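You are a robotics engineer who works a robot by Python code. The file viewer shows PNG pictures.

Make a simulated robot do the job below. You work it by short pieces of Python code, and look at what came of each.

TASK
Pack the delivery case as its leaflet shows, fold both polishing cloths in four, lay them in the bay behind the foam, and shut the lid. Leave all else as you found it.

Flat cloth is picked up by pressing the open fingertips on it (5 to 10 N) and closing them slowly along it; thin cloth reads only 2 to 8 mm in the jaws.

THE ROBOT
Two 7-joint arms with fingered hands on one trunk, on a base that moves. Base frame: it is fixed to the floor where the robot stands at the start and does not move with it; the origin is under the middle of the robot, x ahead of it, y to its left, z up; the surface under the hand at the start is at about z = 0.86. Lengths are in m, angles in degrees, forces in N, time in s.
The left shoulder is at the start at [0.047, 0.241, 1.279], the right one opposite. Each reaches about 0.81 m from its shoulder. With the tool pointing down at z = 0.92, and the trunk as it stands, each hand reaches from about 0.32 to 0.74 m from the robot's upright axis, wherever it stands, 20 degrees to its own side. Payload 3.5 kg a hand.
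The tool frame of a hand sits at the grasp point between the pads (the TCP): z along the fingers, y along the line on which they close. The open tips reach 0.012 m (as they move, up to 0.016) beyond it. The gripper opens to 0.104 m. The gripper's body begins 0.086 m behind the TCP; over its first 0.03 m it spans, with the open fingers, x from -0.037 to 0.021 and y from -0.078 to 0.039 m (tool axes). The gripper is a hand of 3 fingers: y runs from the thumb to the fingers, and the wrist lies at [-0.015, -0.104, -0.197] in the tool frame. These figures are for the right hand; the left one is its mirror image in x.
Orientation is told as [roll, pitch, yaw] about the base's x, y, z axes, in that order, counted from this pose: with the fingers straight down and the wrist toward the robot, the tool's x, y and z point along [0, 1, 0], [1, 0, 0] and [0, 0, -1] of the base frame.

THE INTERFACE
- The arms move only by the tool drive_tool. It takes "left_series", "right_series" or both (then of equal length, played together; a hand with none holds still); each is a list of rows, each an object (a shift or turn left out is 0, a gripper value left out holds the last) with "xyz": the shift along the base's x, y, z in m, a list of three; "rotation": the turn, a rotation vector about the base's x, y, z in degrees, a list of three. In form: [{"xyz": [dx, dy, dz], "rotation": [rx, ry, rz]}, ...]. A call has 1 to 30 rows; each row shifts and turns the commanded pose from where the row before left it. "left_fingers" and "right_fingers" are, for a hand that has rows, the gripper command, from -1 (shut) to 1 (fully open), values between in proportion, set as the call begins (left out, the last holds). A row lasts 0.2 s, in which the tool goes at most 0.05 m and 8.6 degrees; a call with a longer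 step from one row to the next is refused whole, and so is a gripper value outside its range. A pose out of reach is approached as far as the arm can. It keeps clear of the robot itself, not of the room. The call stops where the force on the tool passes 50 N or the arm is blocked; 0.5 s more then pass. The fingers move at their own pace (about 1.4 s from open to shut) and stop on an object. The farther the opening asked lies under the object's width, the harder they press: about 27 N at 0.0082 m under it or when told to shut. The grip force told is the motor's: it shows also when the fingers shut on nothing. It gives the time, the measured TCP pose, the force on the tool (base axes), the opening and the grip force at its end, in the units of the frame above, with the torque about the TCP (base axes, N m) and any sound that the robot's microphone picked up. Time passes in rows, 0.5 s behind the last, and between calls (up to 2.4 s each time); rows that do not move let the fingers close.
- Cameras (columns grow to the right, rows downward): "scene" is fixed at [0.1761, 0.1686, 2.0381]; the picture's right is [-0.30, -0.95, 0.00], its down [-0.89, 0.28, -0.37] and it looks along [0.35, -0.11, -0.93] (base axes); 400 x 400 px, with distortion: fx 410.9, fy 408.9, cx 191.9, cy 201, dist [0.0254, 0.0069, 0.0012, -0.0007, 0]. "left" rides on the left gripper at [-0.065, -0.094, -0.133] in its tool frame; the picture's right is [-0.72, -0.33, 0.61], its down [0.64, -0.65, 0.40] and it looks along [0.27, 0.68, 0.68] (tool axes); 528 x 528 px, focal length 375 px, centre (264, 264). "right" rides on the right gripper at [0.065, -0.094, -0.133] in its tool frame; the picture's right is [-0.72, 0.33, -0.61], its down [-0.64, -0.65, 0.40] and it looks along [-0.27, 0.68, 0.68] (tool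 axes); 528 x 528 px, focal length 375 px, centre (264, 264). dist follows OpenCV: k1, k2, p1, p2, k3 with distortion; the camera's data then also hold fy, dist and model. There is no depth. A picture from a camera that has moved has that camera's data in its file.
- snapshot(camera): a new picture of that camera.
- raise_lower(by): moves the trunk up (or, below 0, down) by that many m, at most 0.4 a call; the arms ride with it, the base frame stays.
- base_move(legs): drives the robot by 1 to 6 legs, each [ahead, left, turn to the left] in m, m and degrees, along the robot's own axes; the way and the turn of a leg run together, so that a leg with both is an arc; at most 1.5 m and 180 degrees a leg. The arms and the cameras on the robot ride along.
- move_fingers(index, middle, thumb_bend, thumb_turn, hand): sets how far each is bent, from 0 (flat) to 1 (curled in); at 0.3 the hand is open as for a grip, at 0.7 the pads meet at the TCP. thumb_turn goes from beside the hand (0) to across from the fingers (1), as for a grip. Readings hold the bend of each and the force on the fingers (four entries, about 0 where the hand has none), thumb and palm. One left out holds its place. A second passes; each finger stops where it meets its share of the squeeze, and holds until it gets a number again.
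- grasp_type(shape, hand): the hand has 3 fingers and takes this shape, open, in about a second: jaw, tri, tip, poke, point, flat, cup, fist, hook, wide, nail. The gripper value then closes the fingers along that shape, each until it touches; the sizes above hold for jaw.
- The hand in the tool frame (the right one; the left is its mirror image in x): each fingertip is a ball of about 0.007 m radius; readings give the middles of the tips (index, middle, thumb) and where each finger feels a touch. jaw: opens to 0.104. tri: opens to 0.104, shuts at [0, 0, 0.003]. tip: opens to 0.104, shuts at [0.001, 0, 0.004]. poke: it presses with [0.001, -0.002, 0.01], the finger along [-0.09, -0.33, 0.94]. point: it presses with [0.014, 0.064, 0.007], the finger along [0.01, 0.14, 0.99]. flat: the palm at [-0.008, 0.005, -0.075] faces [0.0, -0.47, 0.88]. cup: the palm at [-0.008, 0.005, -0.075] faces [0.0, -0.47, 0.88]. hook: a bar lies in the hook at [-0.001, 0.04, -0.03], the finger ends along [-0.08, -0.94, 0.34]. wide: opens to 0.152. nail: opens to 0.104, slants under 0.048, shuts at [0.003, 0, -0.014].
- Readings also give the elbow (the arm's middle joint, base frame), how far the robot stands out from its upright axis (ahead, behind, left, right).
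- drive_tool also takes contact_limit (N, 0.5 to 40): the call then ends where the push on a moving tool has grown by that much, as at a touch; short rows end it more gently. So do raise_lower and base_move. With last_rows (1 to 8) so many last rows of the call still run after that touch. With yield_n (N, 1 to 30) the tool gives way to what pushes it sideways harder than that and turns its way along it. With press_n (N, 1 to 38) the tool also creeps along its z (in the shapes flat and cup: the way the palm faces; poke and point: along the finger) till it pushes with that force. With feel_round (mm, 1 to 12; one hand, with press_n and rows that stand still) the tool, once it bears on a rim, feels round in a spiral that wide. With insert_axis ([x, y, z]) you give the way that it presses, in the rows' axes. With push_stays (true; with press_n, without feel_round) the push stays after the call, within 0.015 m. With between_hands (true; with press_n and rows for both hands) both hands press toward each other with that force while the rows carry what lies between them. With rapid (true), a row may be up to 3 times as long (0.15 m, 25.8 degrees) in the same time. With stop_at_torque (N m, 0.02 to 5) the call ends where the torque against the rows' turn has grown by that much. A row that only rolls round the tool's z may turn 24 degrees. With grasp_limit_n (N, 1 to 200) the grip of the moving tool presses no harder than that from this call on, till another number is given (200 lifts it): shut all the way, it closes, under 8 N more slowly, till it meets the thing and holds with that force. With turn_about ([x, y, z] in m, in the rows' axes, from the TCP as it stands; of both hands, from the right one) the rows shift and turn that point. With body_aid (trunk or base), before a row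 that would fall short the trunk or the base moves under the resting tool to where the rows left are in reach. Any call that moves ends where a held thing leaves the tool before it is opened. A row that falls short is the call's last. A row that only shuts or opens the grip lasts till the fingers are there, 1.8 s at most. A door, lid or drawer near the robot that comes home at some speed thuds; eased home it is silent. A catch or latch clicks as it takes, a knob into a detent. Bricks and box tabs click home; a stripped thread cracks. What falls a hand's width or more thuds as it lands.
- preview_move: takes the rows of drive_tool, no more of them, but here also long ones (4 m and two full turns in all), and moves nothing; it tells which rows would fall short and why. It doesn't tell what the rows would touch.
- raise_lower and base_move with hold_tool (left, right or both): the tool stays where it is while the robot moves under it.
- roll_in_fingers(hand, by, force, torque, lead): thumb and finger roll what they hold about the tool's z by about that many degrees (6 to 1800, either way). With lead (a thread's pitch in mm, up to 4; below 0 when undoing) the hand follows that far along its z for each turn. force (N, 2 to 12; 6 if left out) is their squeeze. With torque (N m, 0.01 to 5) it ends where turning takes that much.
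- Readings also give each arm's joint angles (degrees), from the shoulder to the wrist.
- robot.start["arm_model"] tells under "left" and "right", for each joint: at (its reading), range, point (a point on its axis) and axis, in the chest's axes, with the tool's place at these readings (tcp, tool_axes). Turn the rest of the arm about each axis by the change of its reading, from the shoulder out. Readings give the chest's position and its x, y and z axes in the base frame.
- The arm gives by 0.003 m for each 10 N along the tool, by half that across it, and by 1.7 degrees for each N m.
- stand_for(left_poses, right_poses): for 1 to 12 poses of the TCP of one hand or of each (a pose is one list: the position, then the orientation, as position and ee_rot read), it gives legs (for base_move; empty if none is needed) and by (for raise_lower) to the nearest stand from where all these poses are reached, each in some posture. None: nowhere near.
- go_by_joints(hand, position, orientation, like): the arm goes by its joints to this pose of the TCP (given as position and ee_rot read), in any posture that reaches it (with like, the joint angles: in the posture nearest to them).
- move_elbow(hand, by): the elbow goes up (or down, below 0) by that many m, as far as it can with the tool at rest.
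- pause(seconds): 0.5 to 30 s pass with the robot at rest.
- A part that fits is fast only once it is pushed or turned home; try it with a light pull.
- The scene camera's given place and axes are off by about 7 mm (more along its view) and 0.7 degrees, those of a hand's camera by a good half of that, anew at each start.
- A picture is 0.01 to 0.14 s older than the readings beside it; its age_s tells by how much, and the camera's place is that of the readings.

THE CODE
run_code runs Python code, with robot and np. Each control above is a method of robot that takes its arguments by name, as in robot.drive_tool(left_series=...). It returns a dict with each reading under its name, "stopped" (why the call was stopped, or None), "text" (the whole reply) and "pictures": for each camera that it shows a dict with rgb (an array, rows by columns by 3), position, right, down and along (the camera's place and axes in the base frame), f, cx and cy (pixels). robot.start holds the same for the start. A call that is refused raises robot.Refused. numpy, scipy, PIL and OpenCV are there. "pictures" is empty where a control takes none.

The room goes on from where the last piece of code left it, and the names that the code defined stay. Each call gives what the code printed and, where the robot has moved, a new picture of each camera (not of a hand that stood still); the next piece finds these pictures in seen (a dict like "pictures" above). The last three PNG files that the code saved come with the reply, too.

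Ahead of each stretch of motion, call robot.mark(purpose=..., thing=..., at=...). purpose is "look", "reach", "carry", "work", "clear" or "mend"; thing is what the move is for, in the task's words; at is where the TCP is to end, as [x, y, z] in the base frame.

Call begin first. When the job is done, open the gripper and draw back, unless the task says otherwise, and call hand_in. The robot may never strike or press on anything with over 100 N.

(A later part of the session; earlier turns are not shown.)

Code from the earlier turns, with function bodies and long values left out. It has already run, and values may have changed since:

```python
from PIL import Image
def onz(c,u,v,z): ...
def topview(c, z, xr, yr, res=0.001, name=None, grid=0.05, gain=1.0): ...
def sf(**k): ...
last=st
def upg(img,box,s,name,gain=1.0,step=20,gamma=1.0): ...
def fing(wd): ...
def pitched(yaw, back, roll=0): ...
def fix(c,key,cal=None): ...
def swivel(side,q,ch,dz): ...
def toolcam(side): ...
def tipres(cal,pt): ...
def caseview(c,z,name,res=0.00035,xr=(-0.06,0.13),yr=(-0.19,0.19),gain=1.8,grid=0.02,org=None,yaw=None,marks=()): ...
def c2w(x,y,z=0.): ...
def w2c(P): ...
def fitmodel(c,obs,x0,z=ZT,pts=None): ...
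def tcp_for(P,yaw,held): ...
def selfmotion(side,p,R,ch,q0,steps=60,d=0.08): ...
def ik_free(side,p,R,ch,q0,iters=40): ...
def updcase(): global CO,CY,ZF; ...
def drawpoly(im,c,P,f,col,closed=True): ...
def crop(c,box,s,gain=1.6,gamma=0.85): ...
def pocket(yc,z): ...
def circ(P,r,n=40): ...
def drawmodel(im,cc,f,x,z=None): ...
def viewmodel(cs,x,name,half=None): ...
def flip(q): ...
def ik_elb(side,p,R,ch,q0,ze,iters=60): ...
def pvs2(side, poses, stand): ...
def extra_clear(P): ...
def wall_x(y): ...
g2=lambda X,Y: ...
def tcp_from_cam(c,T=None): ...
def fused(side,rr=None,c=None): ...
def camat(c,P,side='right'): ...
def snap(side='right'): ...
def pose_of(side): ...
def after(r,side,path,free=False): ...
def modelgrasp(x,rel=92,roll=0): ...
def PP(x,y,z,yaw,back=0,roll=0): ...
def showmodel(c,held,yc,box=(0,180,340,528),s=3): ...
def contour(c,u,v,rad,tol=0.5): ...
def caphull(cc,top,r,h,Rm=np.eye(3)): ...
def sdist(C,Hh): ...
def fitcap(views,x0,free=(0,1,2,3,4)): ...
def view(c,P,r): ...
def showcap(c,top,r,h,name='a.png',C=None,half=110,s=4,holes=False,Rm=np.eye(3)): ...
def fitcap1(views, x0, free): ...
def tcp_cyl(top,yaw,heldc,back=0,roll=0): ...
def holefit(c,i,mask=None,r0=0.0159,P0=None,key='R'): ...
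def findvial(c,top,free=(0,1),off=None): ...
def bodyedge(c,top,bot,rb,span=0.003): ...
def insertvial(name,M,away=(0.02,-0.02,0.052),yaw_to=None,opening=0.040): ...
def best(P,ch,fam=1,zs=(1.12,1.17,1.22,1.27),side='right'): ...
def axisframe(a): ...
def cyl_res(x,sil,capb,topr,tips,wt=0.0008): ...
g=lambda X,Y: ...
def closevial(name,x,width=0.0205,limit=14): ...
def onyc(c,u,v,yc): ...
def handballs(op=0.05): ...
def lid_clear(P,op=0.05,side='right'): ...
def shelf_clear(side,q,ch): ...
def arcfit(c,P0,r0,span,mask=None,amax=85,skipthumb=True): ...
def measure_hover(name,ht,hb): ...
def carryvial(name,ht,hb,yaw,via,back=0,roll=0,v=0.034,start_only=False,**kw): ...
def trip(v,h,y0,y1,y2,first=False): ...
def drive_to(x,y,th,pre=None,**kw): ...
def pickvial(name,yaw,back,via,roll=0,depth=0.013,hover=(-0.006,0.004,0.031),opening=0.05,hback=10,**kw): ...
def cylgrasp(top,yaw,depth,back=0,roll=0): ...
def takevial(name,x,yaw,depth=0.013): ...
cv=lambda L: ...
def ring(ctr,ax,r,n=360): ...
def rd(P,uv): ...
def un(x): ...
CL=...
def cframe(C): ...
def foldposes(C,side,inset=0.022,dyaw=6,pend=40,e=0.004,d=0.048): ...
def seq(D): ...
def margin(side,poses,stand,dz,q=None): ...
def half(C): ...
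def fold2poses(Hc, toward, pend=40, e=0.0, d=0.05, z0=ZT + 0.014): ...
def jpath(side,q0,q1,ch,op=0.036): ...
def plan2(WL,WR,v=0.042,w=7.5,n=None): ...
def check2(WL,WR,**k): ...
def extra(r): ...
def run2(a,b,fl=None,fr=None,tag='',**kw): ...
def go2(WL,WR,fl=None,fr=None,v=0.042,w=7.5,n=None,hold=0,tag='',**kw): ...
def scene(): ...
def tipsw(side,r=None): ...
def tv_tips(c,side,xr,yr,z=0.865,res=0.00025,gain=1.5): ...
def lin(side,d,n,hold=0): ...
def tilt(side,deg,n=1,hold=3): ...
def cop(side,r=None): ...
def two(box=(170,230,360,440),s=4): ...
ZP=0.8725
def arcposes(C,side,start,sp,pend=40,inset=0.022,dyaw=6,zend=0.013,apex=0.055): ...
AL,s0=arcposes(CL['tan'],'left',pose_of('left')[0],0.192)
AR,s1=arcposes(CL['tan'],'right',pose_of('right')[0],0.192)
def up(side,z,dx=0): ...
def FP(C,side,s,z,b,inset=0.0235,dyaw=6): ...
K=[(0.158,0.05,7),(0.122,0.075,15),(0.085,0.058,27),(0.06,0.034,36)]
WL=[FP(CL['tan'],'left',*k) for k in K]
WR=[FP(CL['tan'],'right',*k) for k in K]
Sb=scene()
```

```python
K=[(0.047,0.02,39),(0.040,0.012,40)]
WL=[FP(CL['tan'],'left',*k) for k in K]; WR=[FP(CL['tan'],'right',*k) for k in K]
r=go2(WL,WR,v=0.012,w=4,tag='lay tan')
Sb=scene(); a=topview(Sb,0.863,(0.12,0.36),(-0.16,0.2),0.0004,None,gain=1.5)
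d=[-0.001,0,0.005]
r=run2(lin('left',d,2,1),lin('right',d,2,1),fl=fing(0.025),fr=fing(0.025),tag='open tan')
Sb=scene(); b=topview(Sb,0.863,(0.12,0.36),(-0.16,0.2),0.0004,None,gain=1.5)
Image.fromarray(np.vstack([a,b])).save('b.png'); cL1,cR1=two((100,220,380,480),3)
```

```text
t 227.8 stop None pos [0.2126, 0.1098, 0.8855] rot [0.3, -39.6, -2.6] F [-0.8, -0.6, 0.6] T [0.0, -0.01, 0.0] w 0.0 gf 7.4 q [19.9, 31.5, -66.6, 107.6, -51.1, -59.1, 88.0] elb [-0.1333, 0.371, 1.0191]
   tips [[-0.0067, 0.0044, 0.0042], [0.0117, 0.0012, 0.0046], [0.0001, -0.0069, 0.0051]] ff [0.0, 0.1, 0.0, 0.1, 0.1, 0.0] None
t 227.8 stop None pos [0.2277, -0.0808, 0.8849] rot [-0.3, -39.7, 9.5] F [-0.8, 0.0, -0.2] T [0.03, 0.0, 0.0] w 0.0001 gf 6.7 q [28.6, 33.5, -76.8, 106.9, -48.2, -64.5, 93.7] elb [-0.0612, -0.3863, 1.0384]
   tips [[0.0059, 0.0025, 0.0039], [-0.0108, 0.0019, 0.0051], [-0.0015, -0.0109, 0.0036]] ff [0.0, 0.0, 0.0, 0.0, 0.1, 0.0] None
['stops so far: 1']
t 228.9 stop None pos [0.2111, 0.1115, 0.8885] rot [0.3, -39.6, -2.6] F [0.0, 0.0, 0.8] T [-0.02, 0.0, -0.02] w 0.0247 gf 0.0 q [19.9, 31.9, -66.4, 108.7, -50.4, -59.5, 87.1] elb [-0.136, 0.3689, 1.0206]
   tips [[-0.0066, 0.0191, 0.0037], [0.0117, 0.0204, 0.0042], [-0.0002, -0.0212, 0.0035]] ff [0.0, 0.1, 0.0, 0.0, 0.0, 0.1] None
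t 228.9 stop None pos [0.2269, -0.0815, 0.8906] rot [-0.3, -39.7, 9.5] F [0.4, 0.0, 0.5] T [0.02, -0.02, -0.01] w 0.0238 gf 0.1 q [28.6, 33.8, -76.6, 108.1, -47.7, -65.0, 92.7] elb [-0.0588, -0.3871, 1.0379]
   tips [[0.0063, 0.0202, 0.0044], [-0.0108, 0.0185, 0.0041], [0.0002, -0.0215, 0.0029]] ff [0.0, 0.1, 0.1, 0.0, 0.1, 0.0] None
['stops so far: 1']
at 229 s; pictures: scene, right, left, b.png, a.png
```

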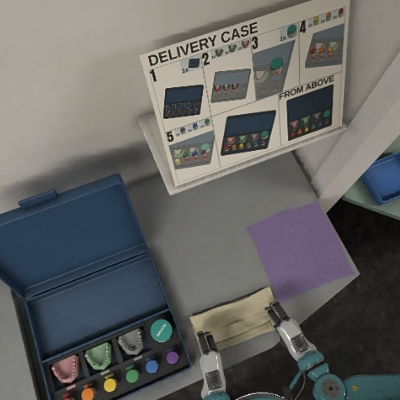

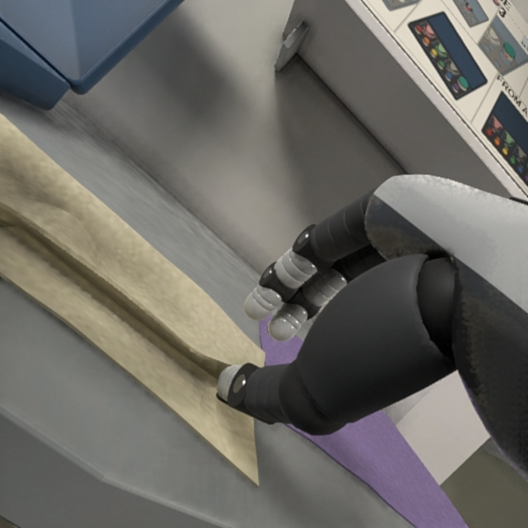

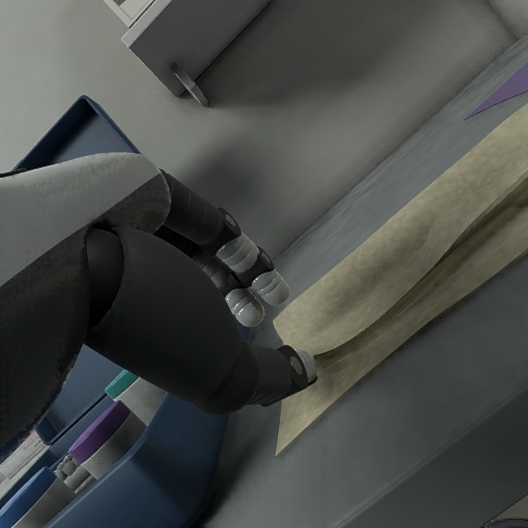

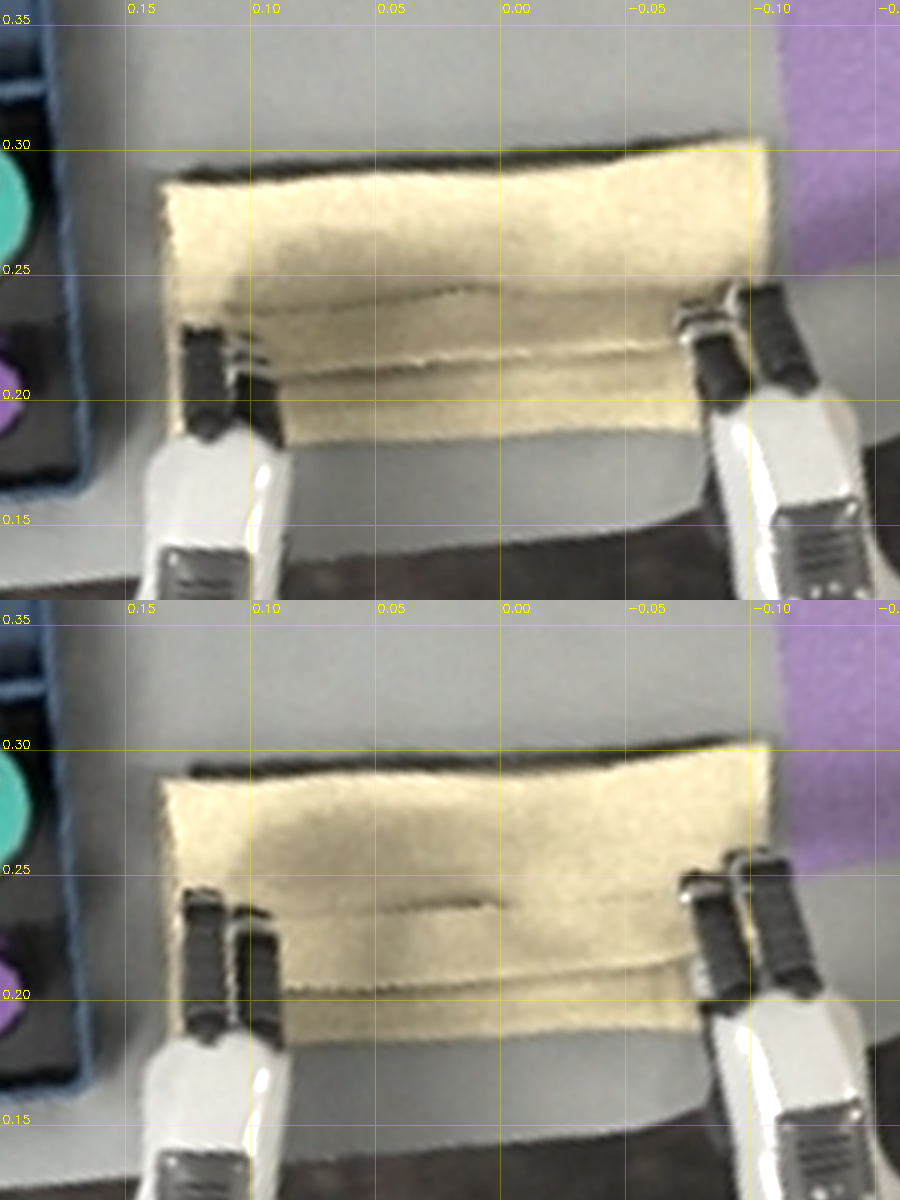

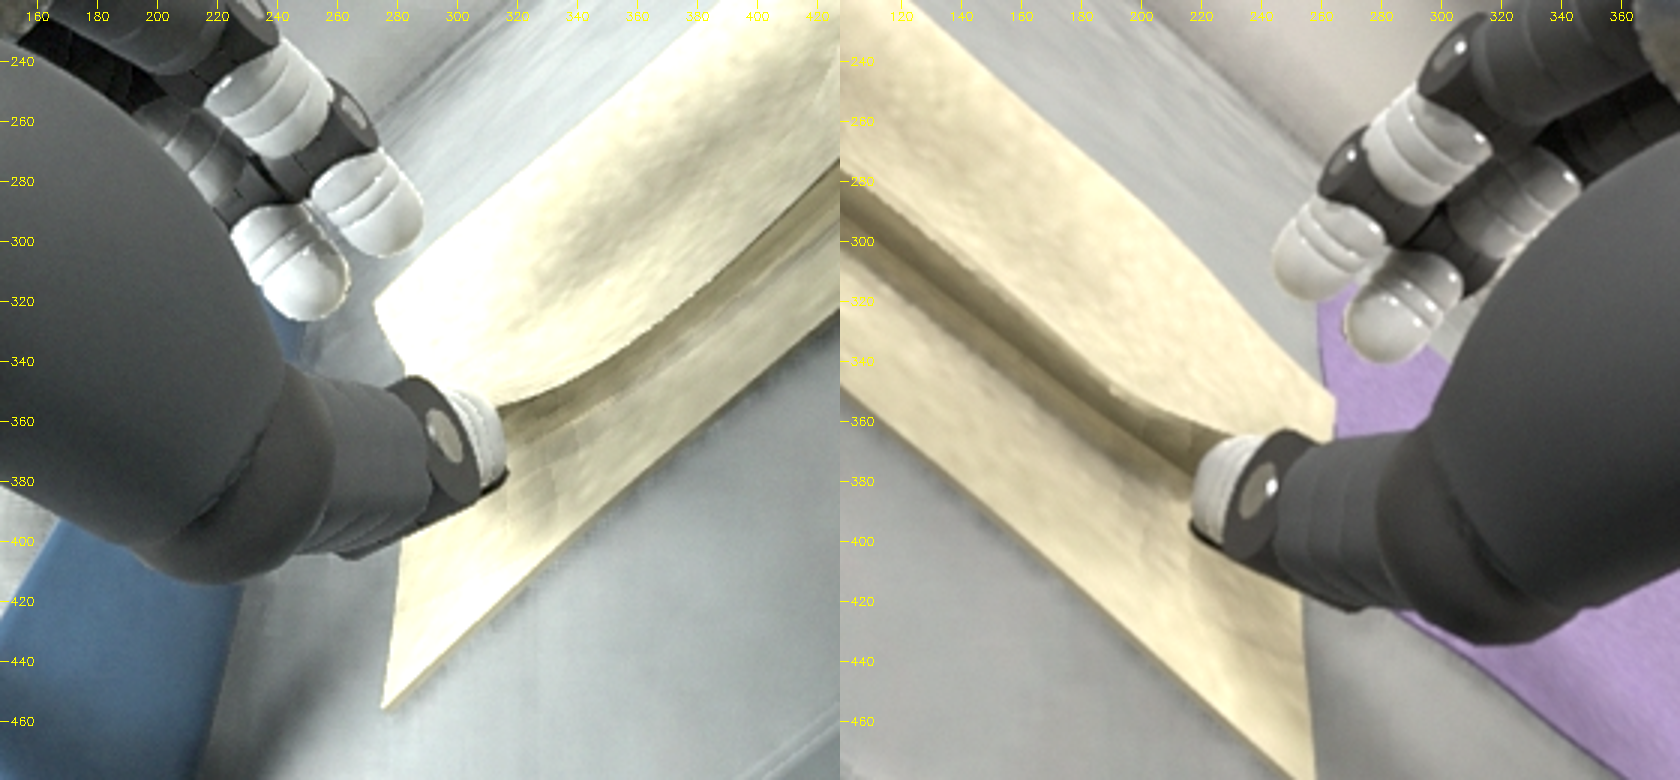

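```python
def zat(c,uv,x):  # height at which the ray meets the plane x=const
    P0=onz(c,*uv,0.86); P1=onz(c,*uv,0.90); t=(x-P0[0])/(P1[0]-P0[0]); return (P0+t*(P1-P0)).round(4)
R_=fix(cR1,'R'); L_=fix(cL1,'L')
print('NR corner',zat(R_,(258,486),0.188),'NL',zat(L_,(275,456),0.171))
print('fold top R',zat(R_,(264,353),0.299),'L',zat(L_,(272,320),0.283))
print('crest R',[zat(R_,uv,0.213) for uv in((150,320),(190,350),(110,290))],'L',[zat(L_,uv,0.204) for uv in((340,346),(380,312),(420,276))])
upg(cR1['rgb'],(0,130,280,500),3,'a.png',1.2,20,1.0); upg(cL1['rgb'],(250,110,528,480),3,'b.png',1.7,20,1.0)
```

```text
NR corner [ 0.188  -0.1077  0.8607] NL [0.171  0.1326 0.8596]
fold top R [ 0.299  -0.1064  0.8704] L [0.283  0.1337 0.8746]
crest R [array([ 0.213 , -0.0388,  0.8713]), array([ 0.213 , -0.059 ,  0.8727]), array([ 0.213 , -0.0191,  0.87  ])] L [array([0.204 , 0.0933, 0.8641]), array([0.204 , 0.0707, 0.865 ]), array([0.204 , 0.0489, 0.8665])]
at 229 s; pictures: a.png, b.png
```

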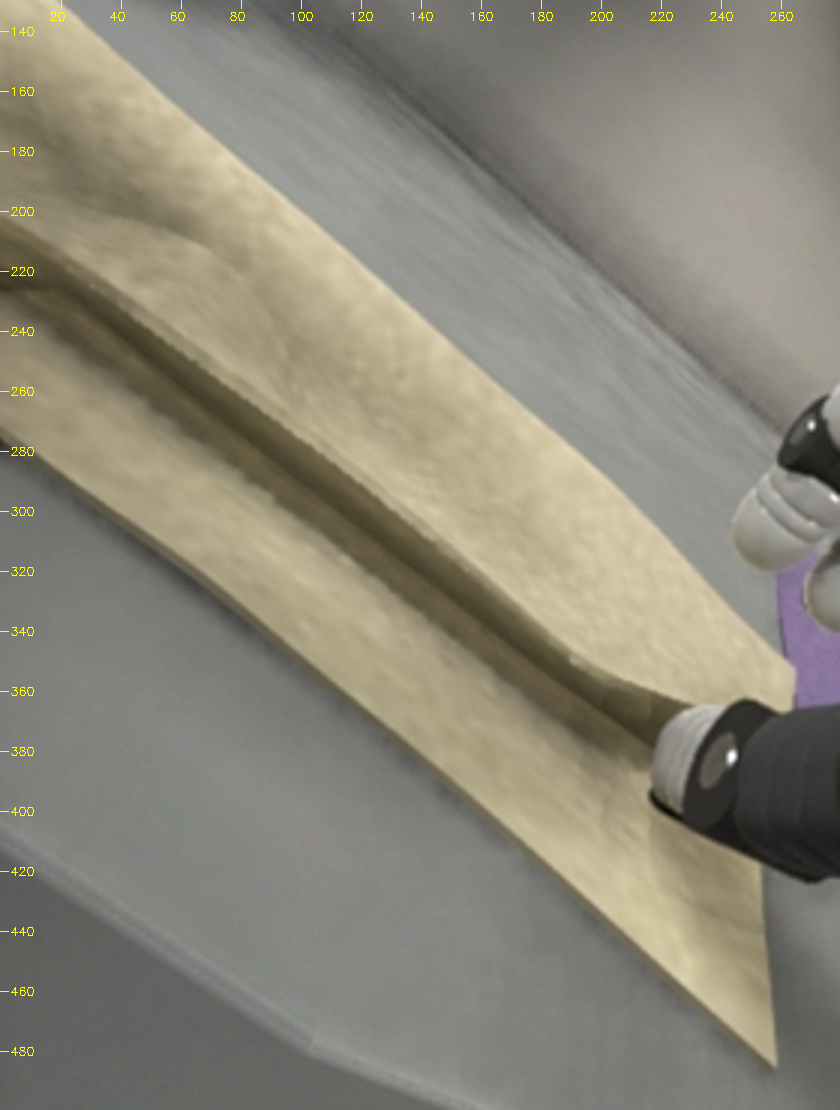

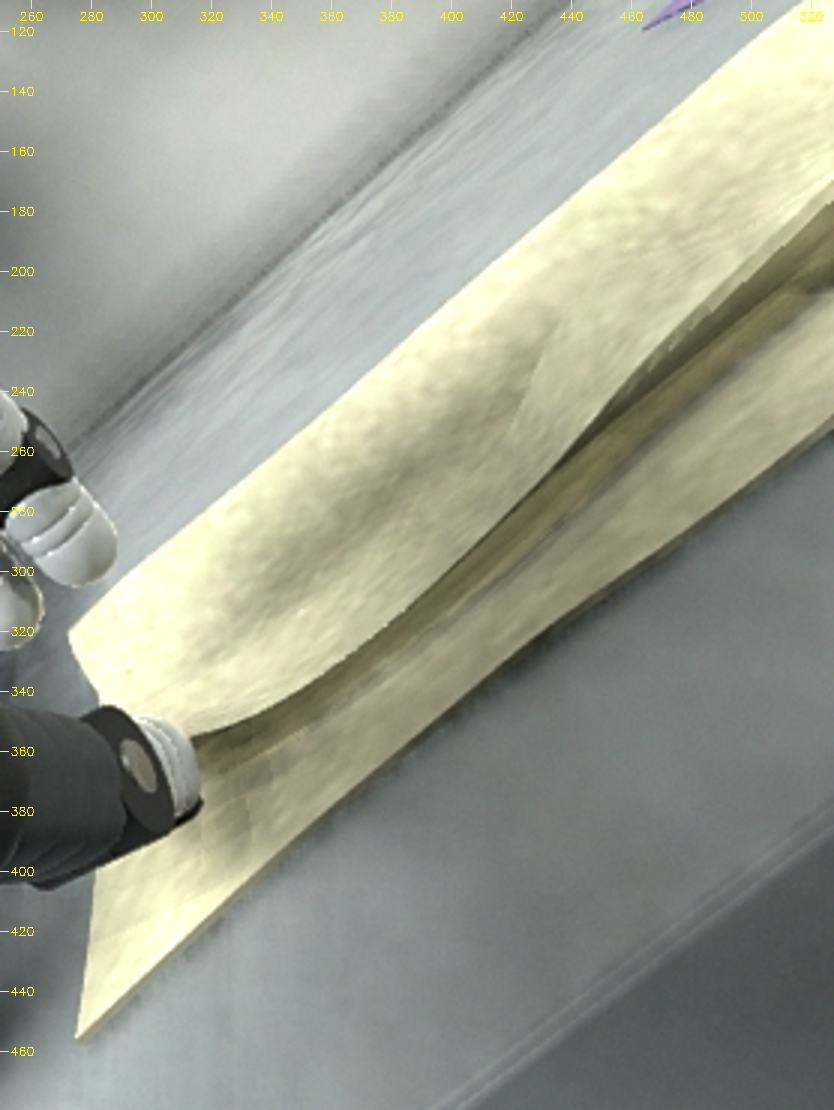

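```python
u,v,L,th=cframe(CL['tan']); U=np.r_[u,0]; V=np.r_[v,0]
def tippose(tip,yaw,back,op,side,roll=0):
    R=pitched(yaw,back,roll); loc=np.array([0.0025*(1 if side=='left' else -1),op/2+0.007,0.004]); return (np.array(tip)-R@loc,R)
op=0.055
SL=tippose((0.246,0.078,0.8735),th-17,-6,op,'left'); SR=tippose((0.251,-0.046,0.8735),th+17,-6,op,'right')
pl,Rl=pose_of('left'); pr,Rr=pose_of('right')
ML=(SL[0]+[-0.002,0.008,0.018],pitched(th-12,10)); MR=(SR[0]+[-0.002,-0.008,0.018],pitched(th+12,10))
WL=[(pl+[-0.005,0,0.004],pitched(th-6,35)),ML]; WR=[(pr+[-0.005,0,0.004],pitched(th+6,35)),MR]
print(SL[0],SR[0],check2(WL+[SL],WR+[SR])[1][0])
robot.mark(purpose='mend',thing='tan polishing cloth',at=SL[0].tolist())
r=go2(WL,WR,v=0.015,w=8,tag='unpitch')
r=go2([SL],[SR],fl=fing(op),fr=fing(op),v=0.008,w=6,tag='behind flap')
print(tipsw('left').round(4),tipsw('right').round(4))
Sb=scene(); b=topview(Sb,0.863,(0.12,0.36),(-0.16,0.2),0.0004,'b.png',gain=1.5); cL1,cR1=two((100,220,380,480),3)
```

```text
[0.21246266 0.08349769 0.88108432] [ 0.21837328 -0.05551183  0.88108432] every row is in reach
t 230.3 stop None pos [0.2094, 0.0907, 0.8997] rot [-0.2, -10.5, -8.6] F [-0.3, -0.7, -0.4] T [-0.02, 0.01, 0.0] w 0.0247 gf 0.1 q [36.1, 30.2, -63.6, 113.8, 2.6, -72.1, 58.7] elb [-0.0631, 0.37, 1.0512]
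   tips [[-0.0066, 0.0191, 0.0037], [0.0117, 0.0204, 0.0042], [-0.0002, -0.0212, 0.0035]] ff [0.0, 0.1, 0.0, 0.0, 0.0, 0.0] None
t 230.3 stop None pos [0.2156, -0.0624, 0.8997] rot [0.3, -10.3, 15.5] F [0.1, -0.4, 0.0] T [-0.02, 0.05, -0.02] w 0.0242 gf 0.0 q [43.3, 32.9, -72.6, 114.2, 4.4, -71.7, 66.4] elb [0.0001, -0.3815, 1.0744]
   tips [[0.0063, 0.0202, 0.0044], [-0.0115, 0.02, 0.0039], [0.0002, -0.0215, 0.0029]] ff [0.0, 0.0, 0.0, 0.1, 0.1, 0.0] None
['stops so far: 1']
t 231.4 stop None pos [0.2135, 0.0836, 0.8825] rot [0.1, 5.9, -13.4] F [0.1, -0.1, -0.1] T [-0.01, -0.05, 0.0] w 0.0536 gf 0.0 q [43.9, 25.0, -62.7, 102.1, 23.9, -76.7, 46.6] elb [-0.0251, 0.3468, 1.0682]
   tips [[-0.0058, 0.0346, 0.0043], [0.011, 0.0353, 0.0036], [0.0008, -0.0355, 0.0035]] ff [0.0, 0.0, 0.0, 0.1, 0.1, 0.1] None
t 231.4 stop None pos [0.2169, -0.0563, 0.8816] rot [0.1, 6.0, 20.5] F [-0.7, 0.5, 0.0] T [-0.01, 0.0, -0.02] w 0.0534 gf 0.0 q [50.4, 27.8, -71.7, 102.6, 27.5, -73.6, 53.0] elb [0.0293, -0.3549, 1.0906]
   tips [[0.0059, 0.0343, 0.0038], [-0.011, 0.0352, 0.0039], [-0.0003, -0.0349, 0.0031]] ff [0.0, 0.1, 0.1, 0.0, 0.1, 0.0] None
['stops so far: 1']
[[0.2448 0.0699 0.8737]
 [0.2495 0.0861 0.8744]
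 [0.1786 0.0926 0.8817]] [[ 0.2473 -0.0385  0.8735]
 [ 0.254  -0.054   0.8733]
 [ 0.185  -0.0684  0.8814]]
at 231 s; pictures: scene, right, left, b.png, a.png
```

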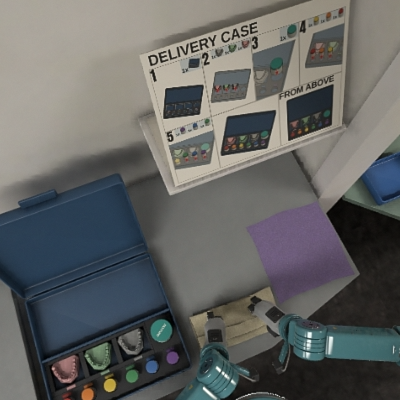

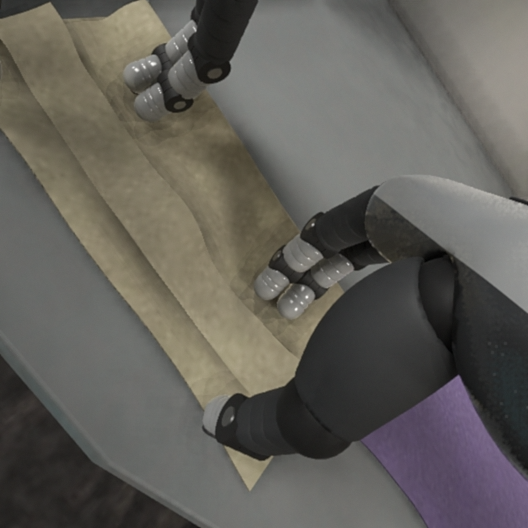

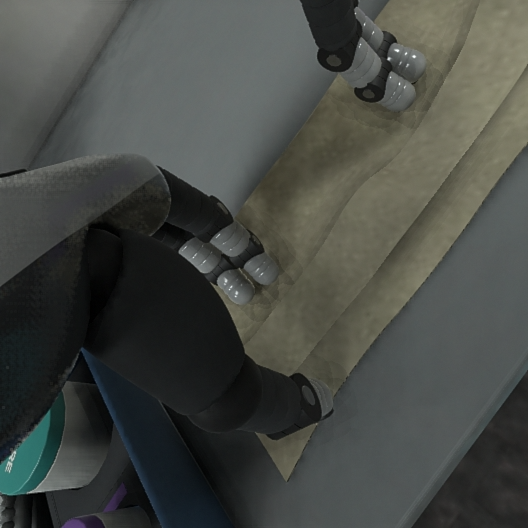

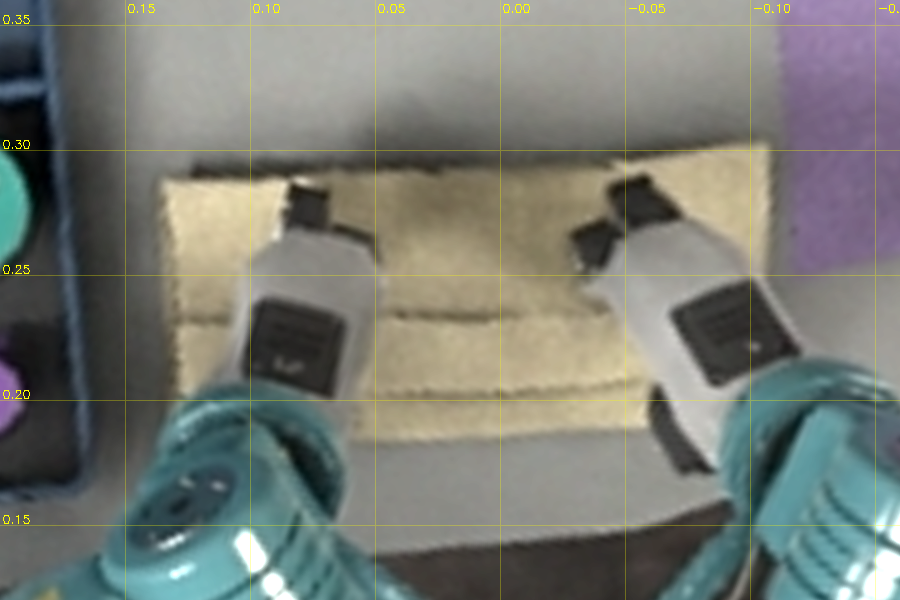

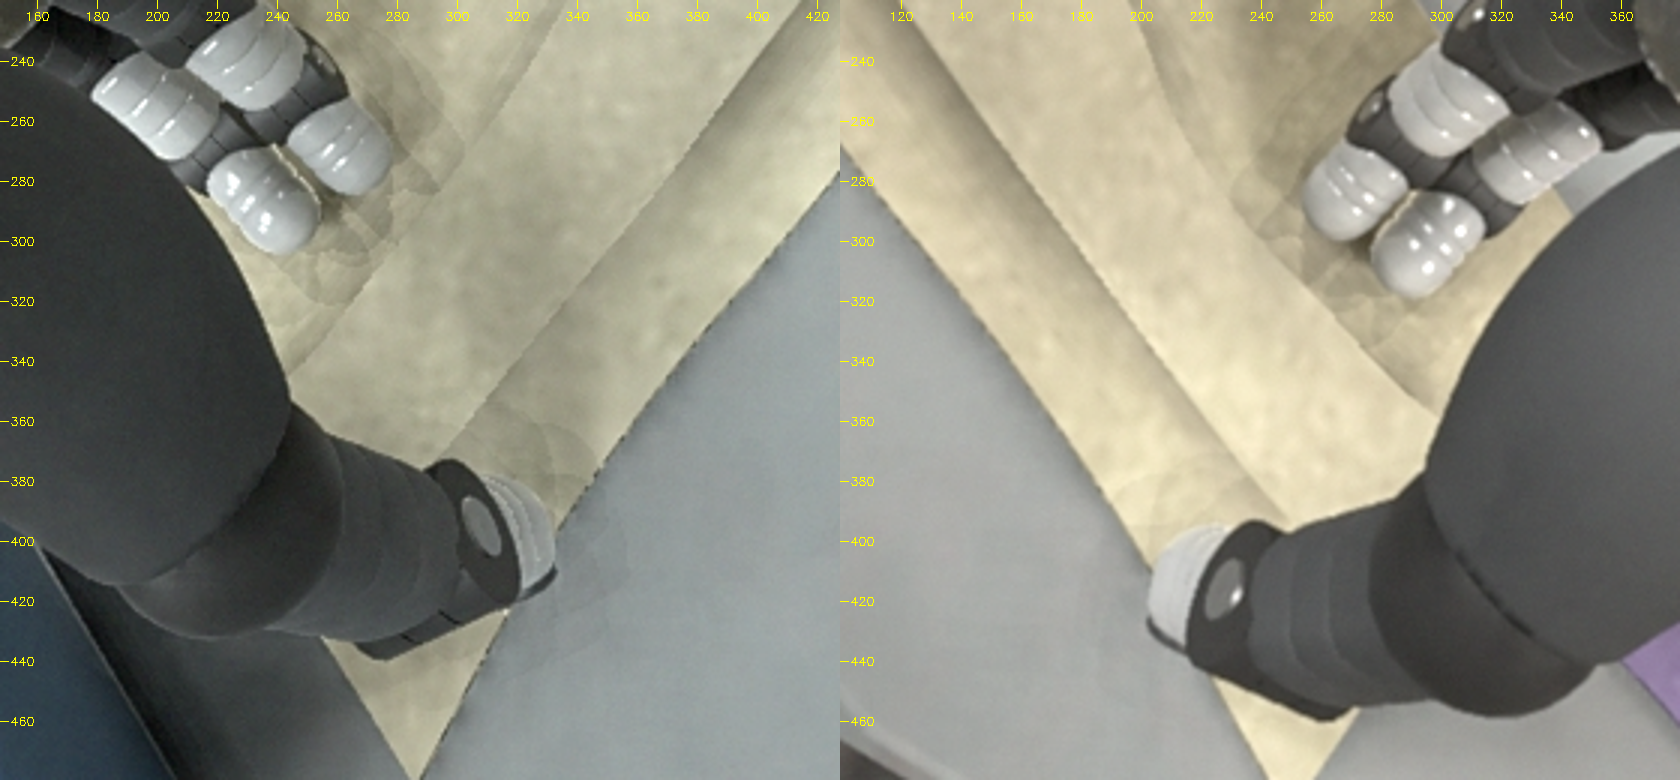

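```python
R_=fix(cR1,'R'); L_=fix(cL1,'L')
print('edge R',[zat(R_,uv,0.233) for uv in((200,230),(229,289),(285,350),(140,150),(90,65))])
print('edge L',[zat(L_,uv,0.233) for uv in((250,342),(300,272),(328,236),(350,205),(440,110))])
print('crest R',[zat(R_,uv,x) for uv,x in(((125,228),0.203),((200,322),0.206),((248,392),0.209))],'L',[zat(L_,uv,0.2) for uv in((295,372),(350,300),(408,230))])
upg(cR1['rgb'],(0,0,240,200),5,'a.png',1.8,20,0.9); upg(cL1['rgb'],(330,0,528,220),5,'b.png',2.2,20,0.9)
```

```text
edge R [array([0.233 , 0.0034, 0.8709]), array([ 0.233 , -0.0289,  0.8644]), array([ 0.233 , -0.0684,  0.8758]), array([0.233 , 0.0534, 0.8653]), array([0.233 , 0.0996, 0.8689])]
edge L [array([0.233 , 0.1061, 0.8606]), array([0.233 , 0.0592, 0.8647]), array([0.233 , 0.0358, 0.8651]), array([0.233 , 0.0171, 0.8668]), array([ 0.233 , -0.0472,  0.8573])]
crest R [array([0.203 , 0.0201, 0.865 ]), array([ 0.206 , -0.0334,  0.8697]), array([ 0.209 , -0.0732,  0.866 ])] L [array([0.2   , 0.0967, 0.8629]), array([0.2   , 0.0534, 0.8663]), array([0.2   , 0.0132, 0.8662])]
at 231 s; pictures: a.png, b.png
```

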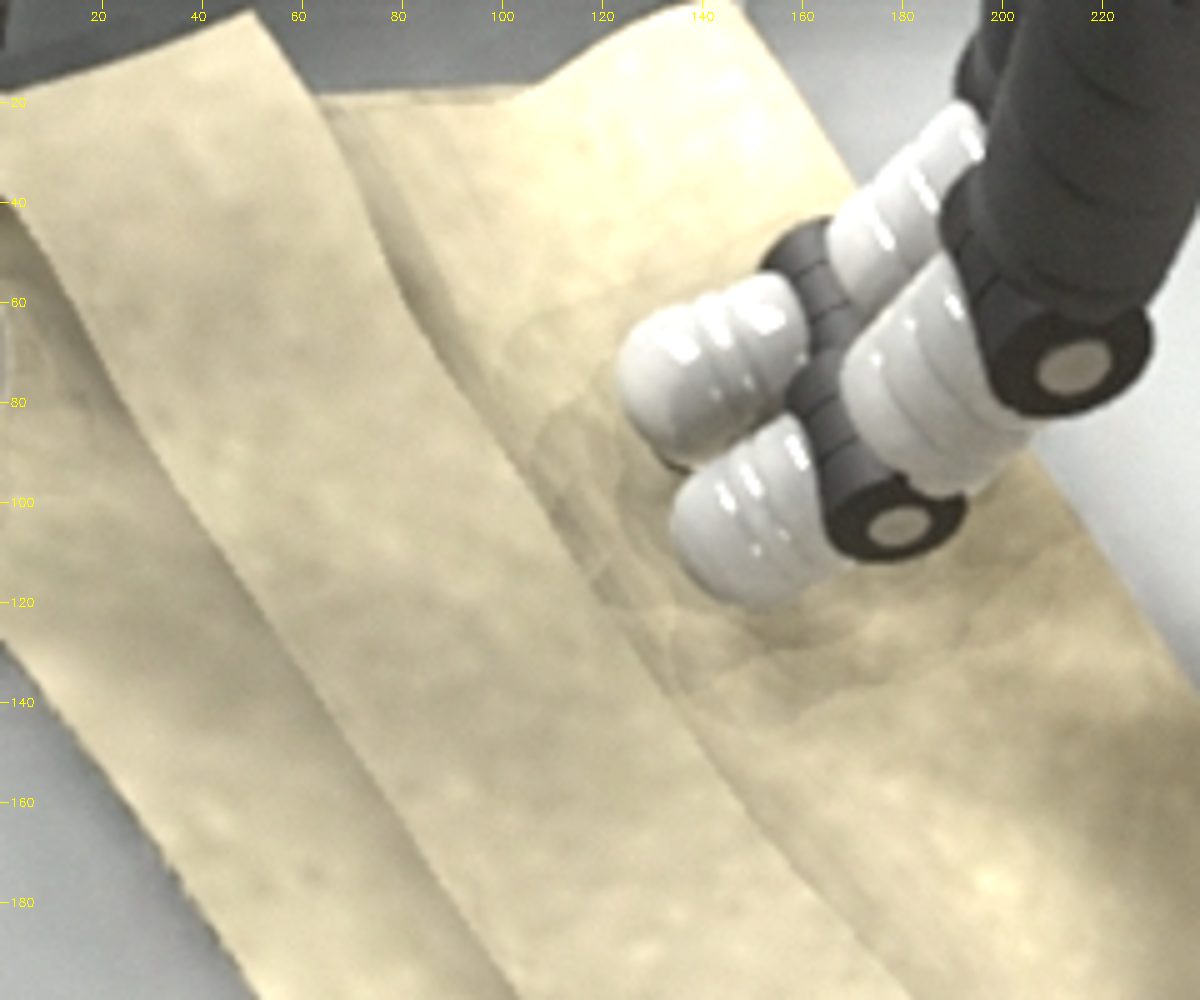

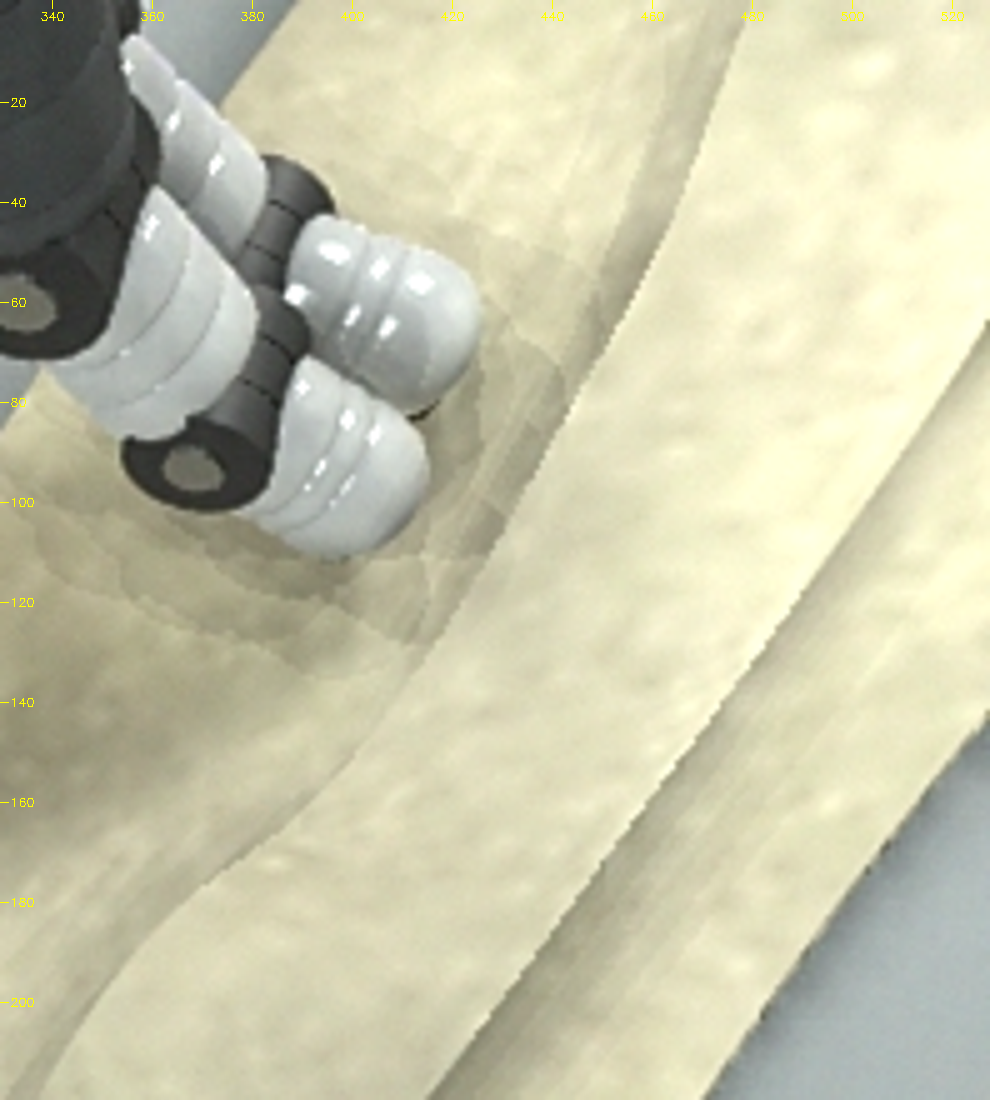

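```python
def zaty(c,uv,y):
    P0=onz(c,*uv,0.86); P1=onz(c,*uv,0.90); t=(y-P0[1])/(P1[1]-P0[1]); return (P0+t*(P1-P0)).round(4)
for nm,uv in (('flap corner',(50,2)),('flap side',(0,18)),('upper side',(64,19)),('dip',(107,17)),('fold',(146,0))): print(nm,zaty(R_,uv,0.131),zaty(R_,uv,0.135))
imgs=[scene() for _ in range(4)]; Sb=dict(imgs[0]); Sb['rgb']=np.mean([i['rgb'] for i in imgs],0).astype(np.uint8)
topview(Sb,0.868,(0.15,0.32),(-0.13,0.16),0.00022,'a.png',gain=1.4,grid=0.02)
a=topview(R_,0.866,(0.15,0.32),(-0.13,0.16),0.00025,None,gain=1.6,grid=0.02); b=topview(L_,0.866,(0.15,0.32),(-0.13,0.16),0.00025,None,gain=2.0,grid=0.02)
Image.fromarray(np.vstack([a,b])).save('b.png')
```

```text
flap corner [0.2305 0.131  0.8729] [0.2334 0.135  0.869 ]
flap side [0.2093 0.131  0.8632] [0.2116 0.135  0.8591]
upper side [0.2391 0.131  0.8634] [0.2422 0.135  0.8593]
dip [0.2629 0.131  0.8653] [0.2666 0.135  0.8612]
fold [0.2837 0.131  0.8773] [0.288  0.135  0.8736]
at 231 s; pictures: a.png, b.png
```

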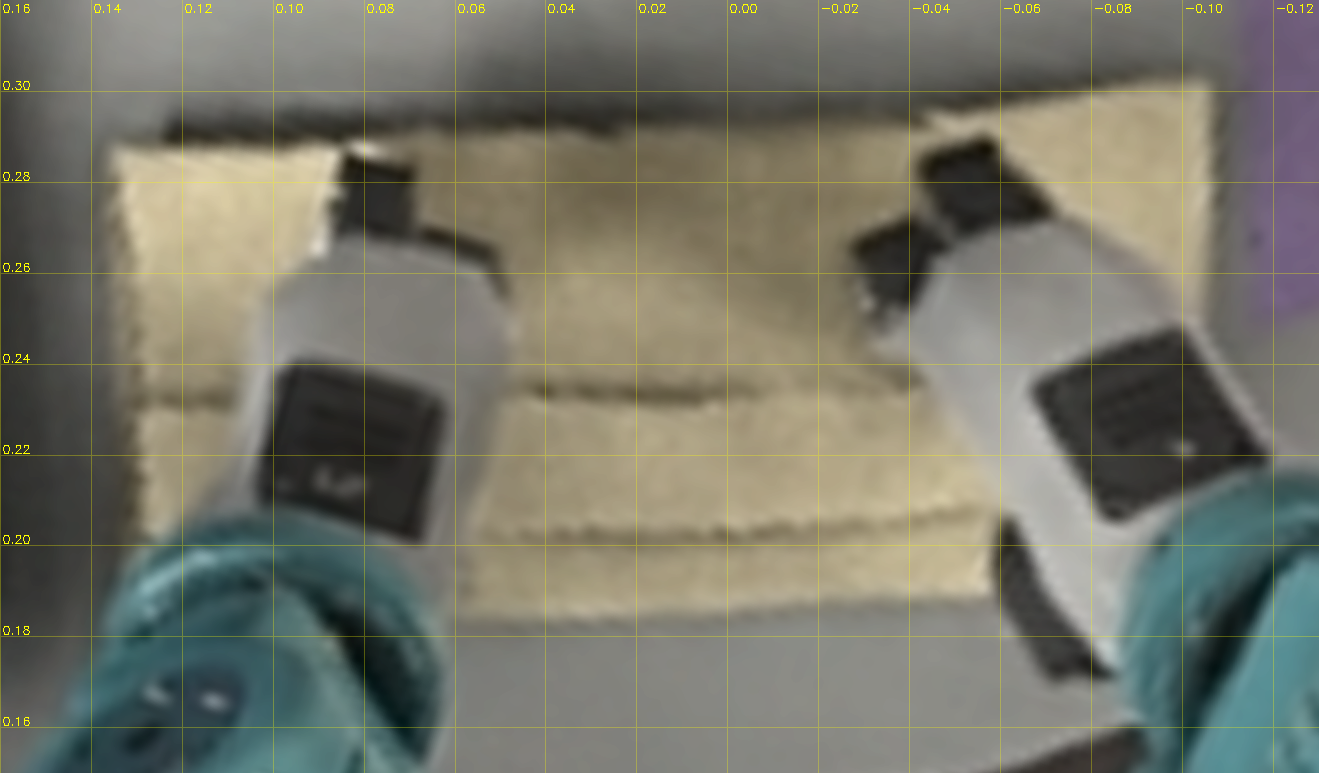

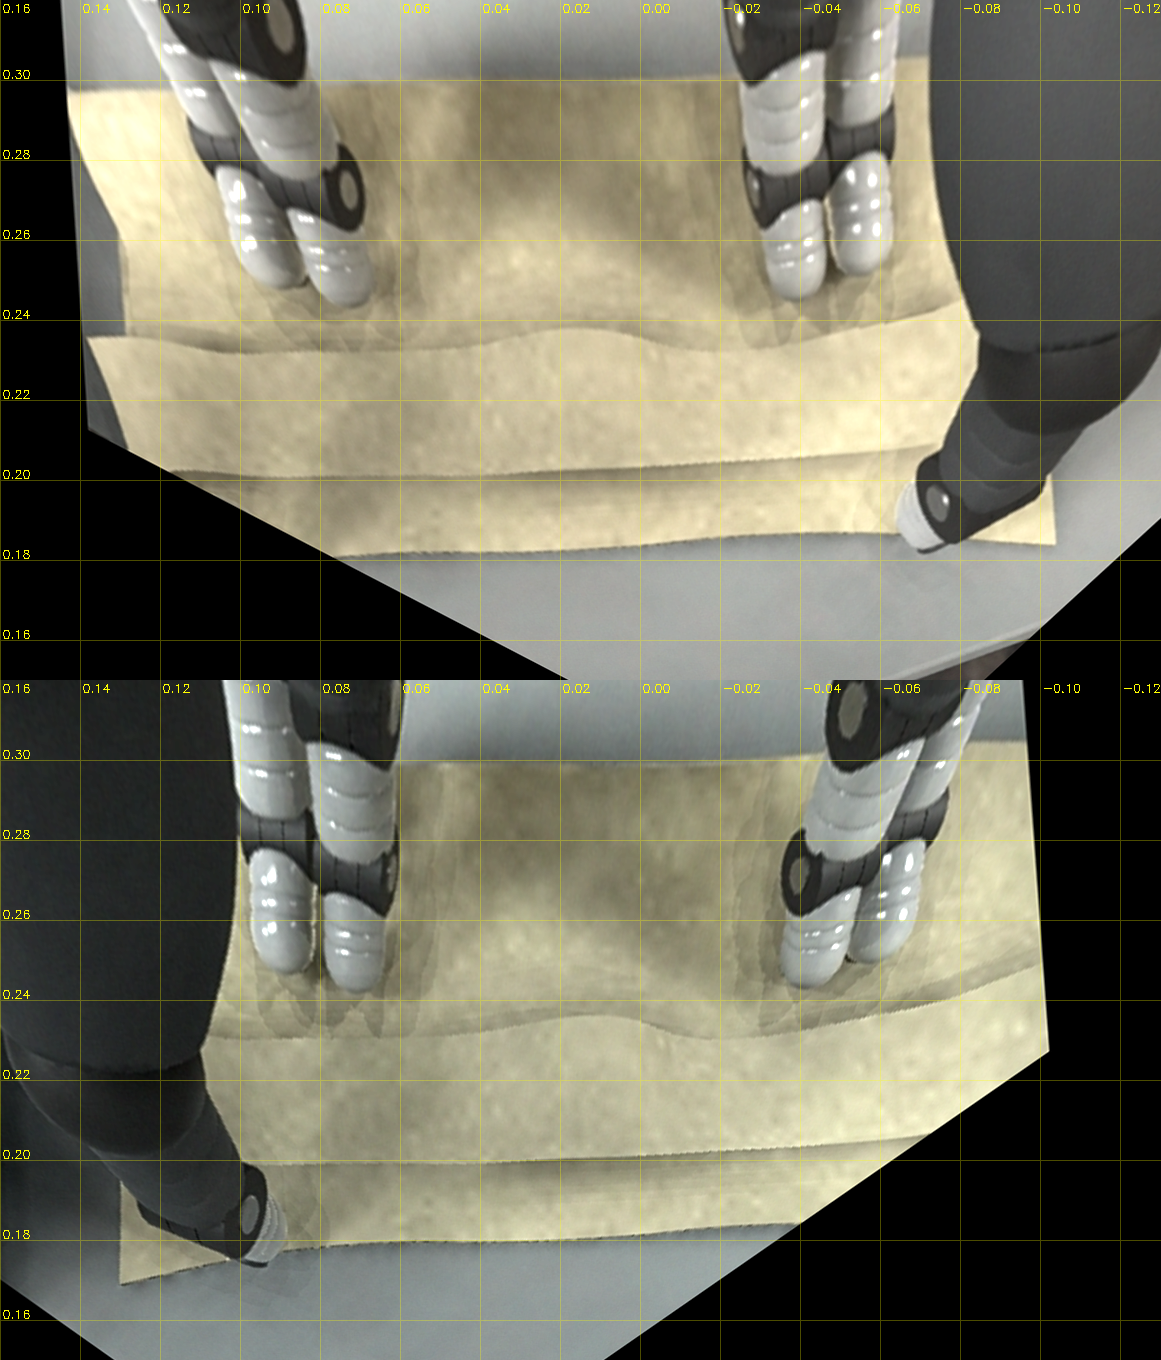

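```python
def idxpose(tip,yaw,back,side):
    R=pitched(yaw,back); loc=np.array(last[side+'_fingertips'][0]); loc[2]=0.004; return (np.array(tip)-R@loc,R)
CRL=np.array([0.1995,0.1255,0.866]); CRR=np.array([0.2115,-0.0965,0.866])
def onarc(CR,r,a): return CR+U*r*np.cos(np.radians(a))+np.array([0,0,r*np.sin(np.radians(a))])
SL=idxpose(CRL+U*0.045+[0,0,0.004],th-3,-6,'left'); SR=idxpose(CRR+U*0.045+[0,0,0.004],th+3,-6,'right')
pl,Rl=pose_of('left'); pr,Rr=pose_of('right')
WL=[((pl+SL[0])/2+[0.002,0,0.007],pitched(th-10,-6)),(SL[0]+[0.001,0,0.004],SL[1]),SL]; WR=[((pr+SR[0])/2+[0.002,0,0.007],pitched(th+10,-6)),(SR[0]+[0.001,0,0.004],SR[1]),SR]
print(SL[0],SR[0],check2(WL,WR)[1][0])
robot.mark(purpose='mend',thing='tan polishing cloth',at=SL[0].tolist())
r=go2(WL,WR,v=0.012,w=6,tag='behind corners')
print(tipsw('left').round(4),tipsw('right').round(4))
cL1,cR1=two((180,230,360,420),4)
```

```text
[0.21037846 0.13374498 0.87759477] [ 0.22360316 -0.1034351   0.87756341] every row is in reach
t 233.1 stop None pos [0.2091, 0.1322, 0.8769] rot [0.0, 6.2, 0.7] F [0.4, -0.5, 0.9] T [-0.02, -0.08, 0.03] w 0.0537 gf 0.1 q [39.8, 29.5, -58.7, 105.6, 19.8, -81.3, 56.5] elb [-0.0489, 0.3697, 1.0622]
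   tips [[-0.0058, 0.0346, 0.0043], [0.011, 0.0353, 0.0036], [0.0008, -0.0355, 0.0035]] ff [0.0, 0.0, 0.0, 0.1, 0.1, 0.0] None
t 233.1 stop None pos [0.2237, -0.1024, 0.878] rot [0.3, 6.0, 6.8] F [0.5, 0.5, 0.5] T [0.02, 0.02, -0.02] w 0.0535 gf 0.0 q [47.8, 32.6, -69.3, 105.4, 24.0, -77.7, 63.7] elb [0.0207, -0.3773, 1.0876]
   tips [[0.0059, 0.0343, 0.0038], [-0.011, 0.0352, 0.0039], [-0.0003, -0.0349, 0.0031]] ff [0.0, 0.0, 0.0, 0.1, 0.1, 0.0] None
['stops so far: 1']
[[0.2437 0.1278 0.8692]
 [0.2443 0.1446 0.8698]
 [0.174  0.1337 0.8774]] [[ 0.2564 -0.0933  0.87  ]
 [ 0.2592 -0.1099  0.8698]
 [ 0.1888 -0.1074  0.8779]]
at 233 s; pictures: scene, right, left, a.png
```

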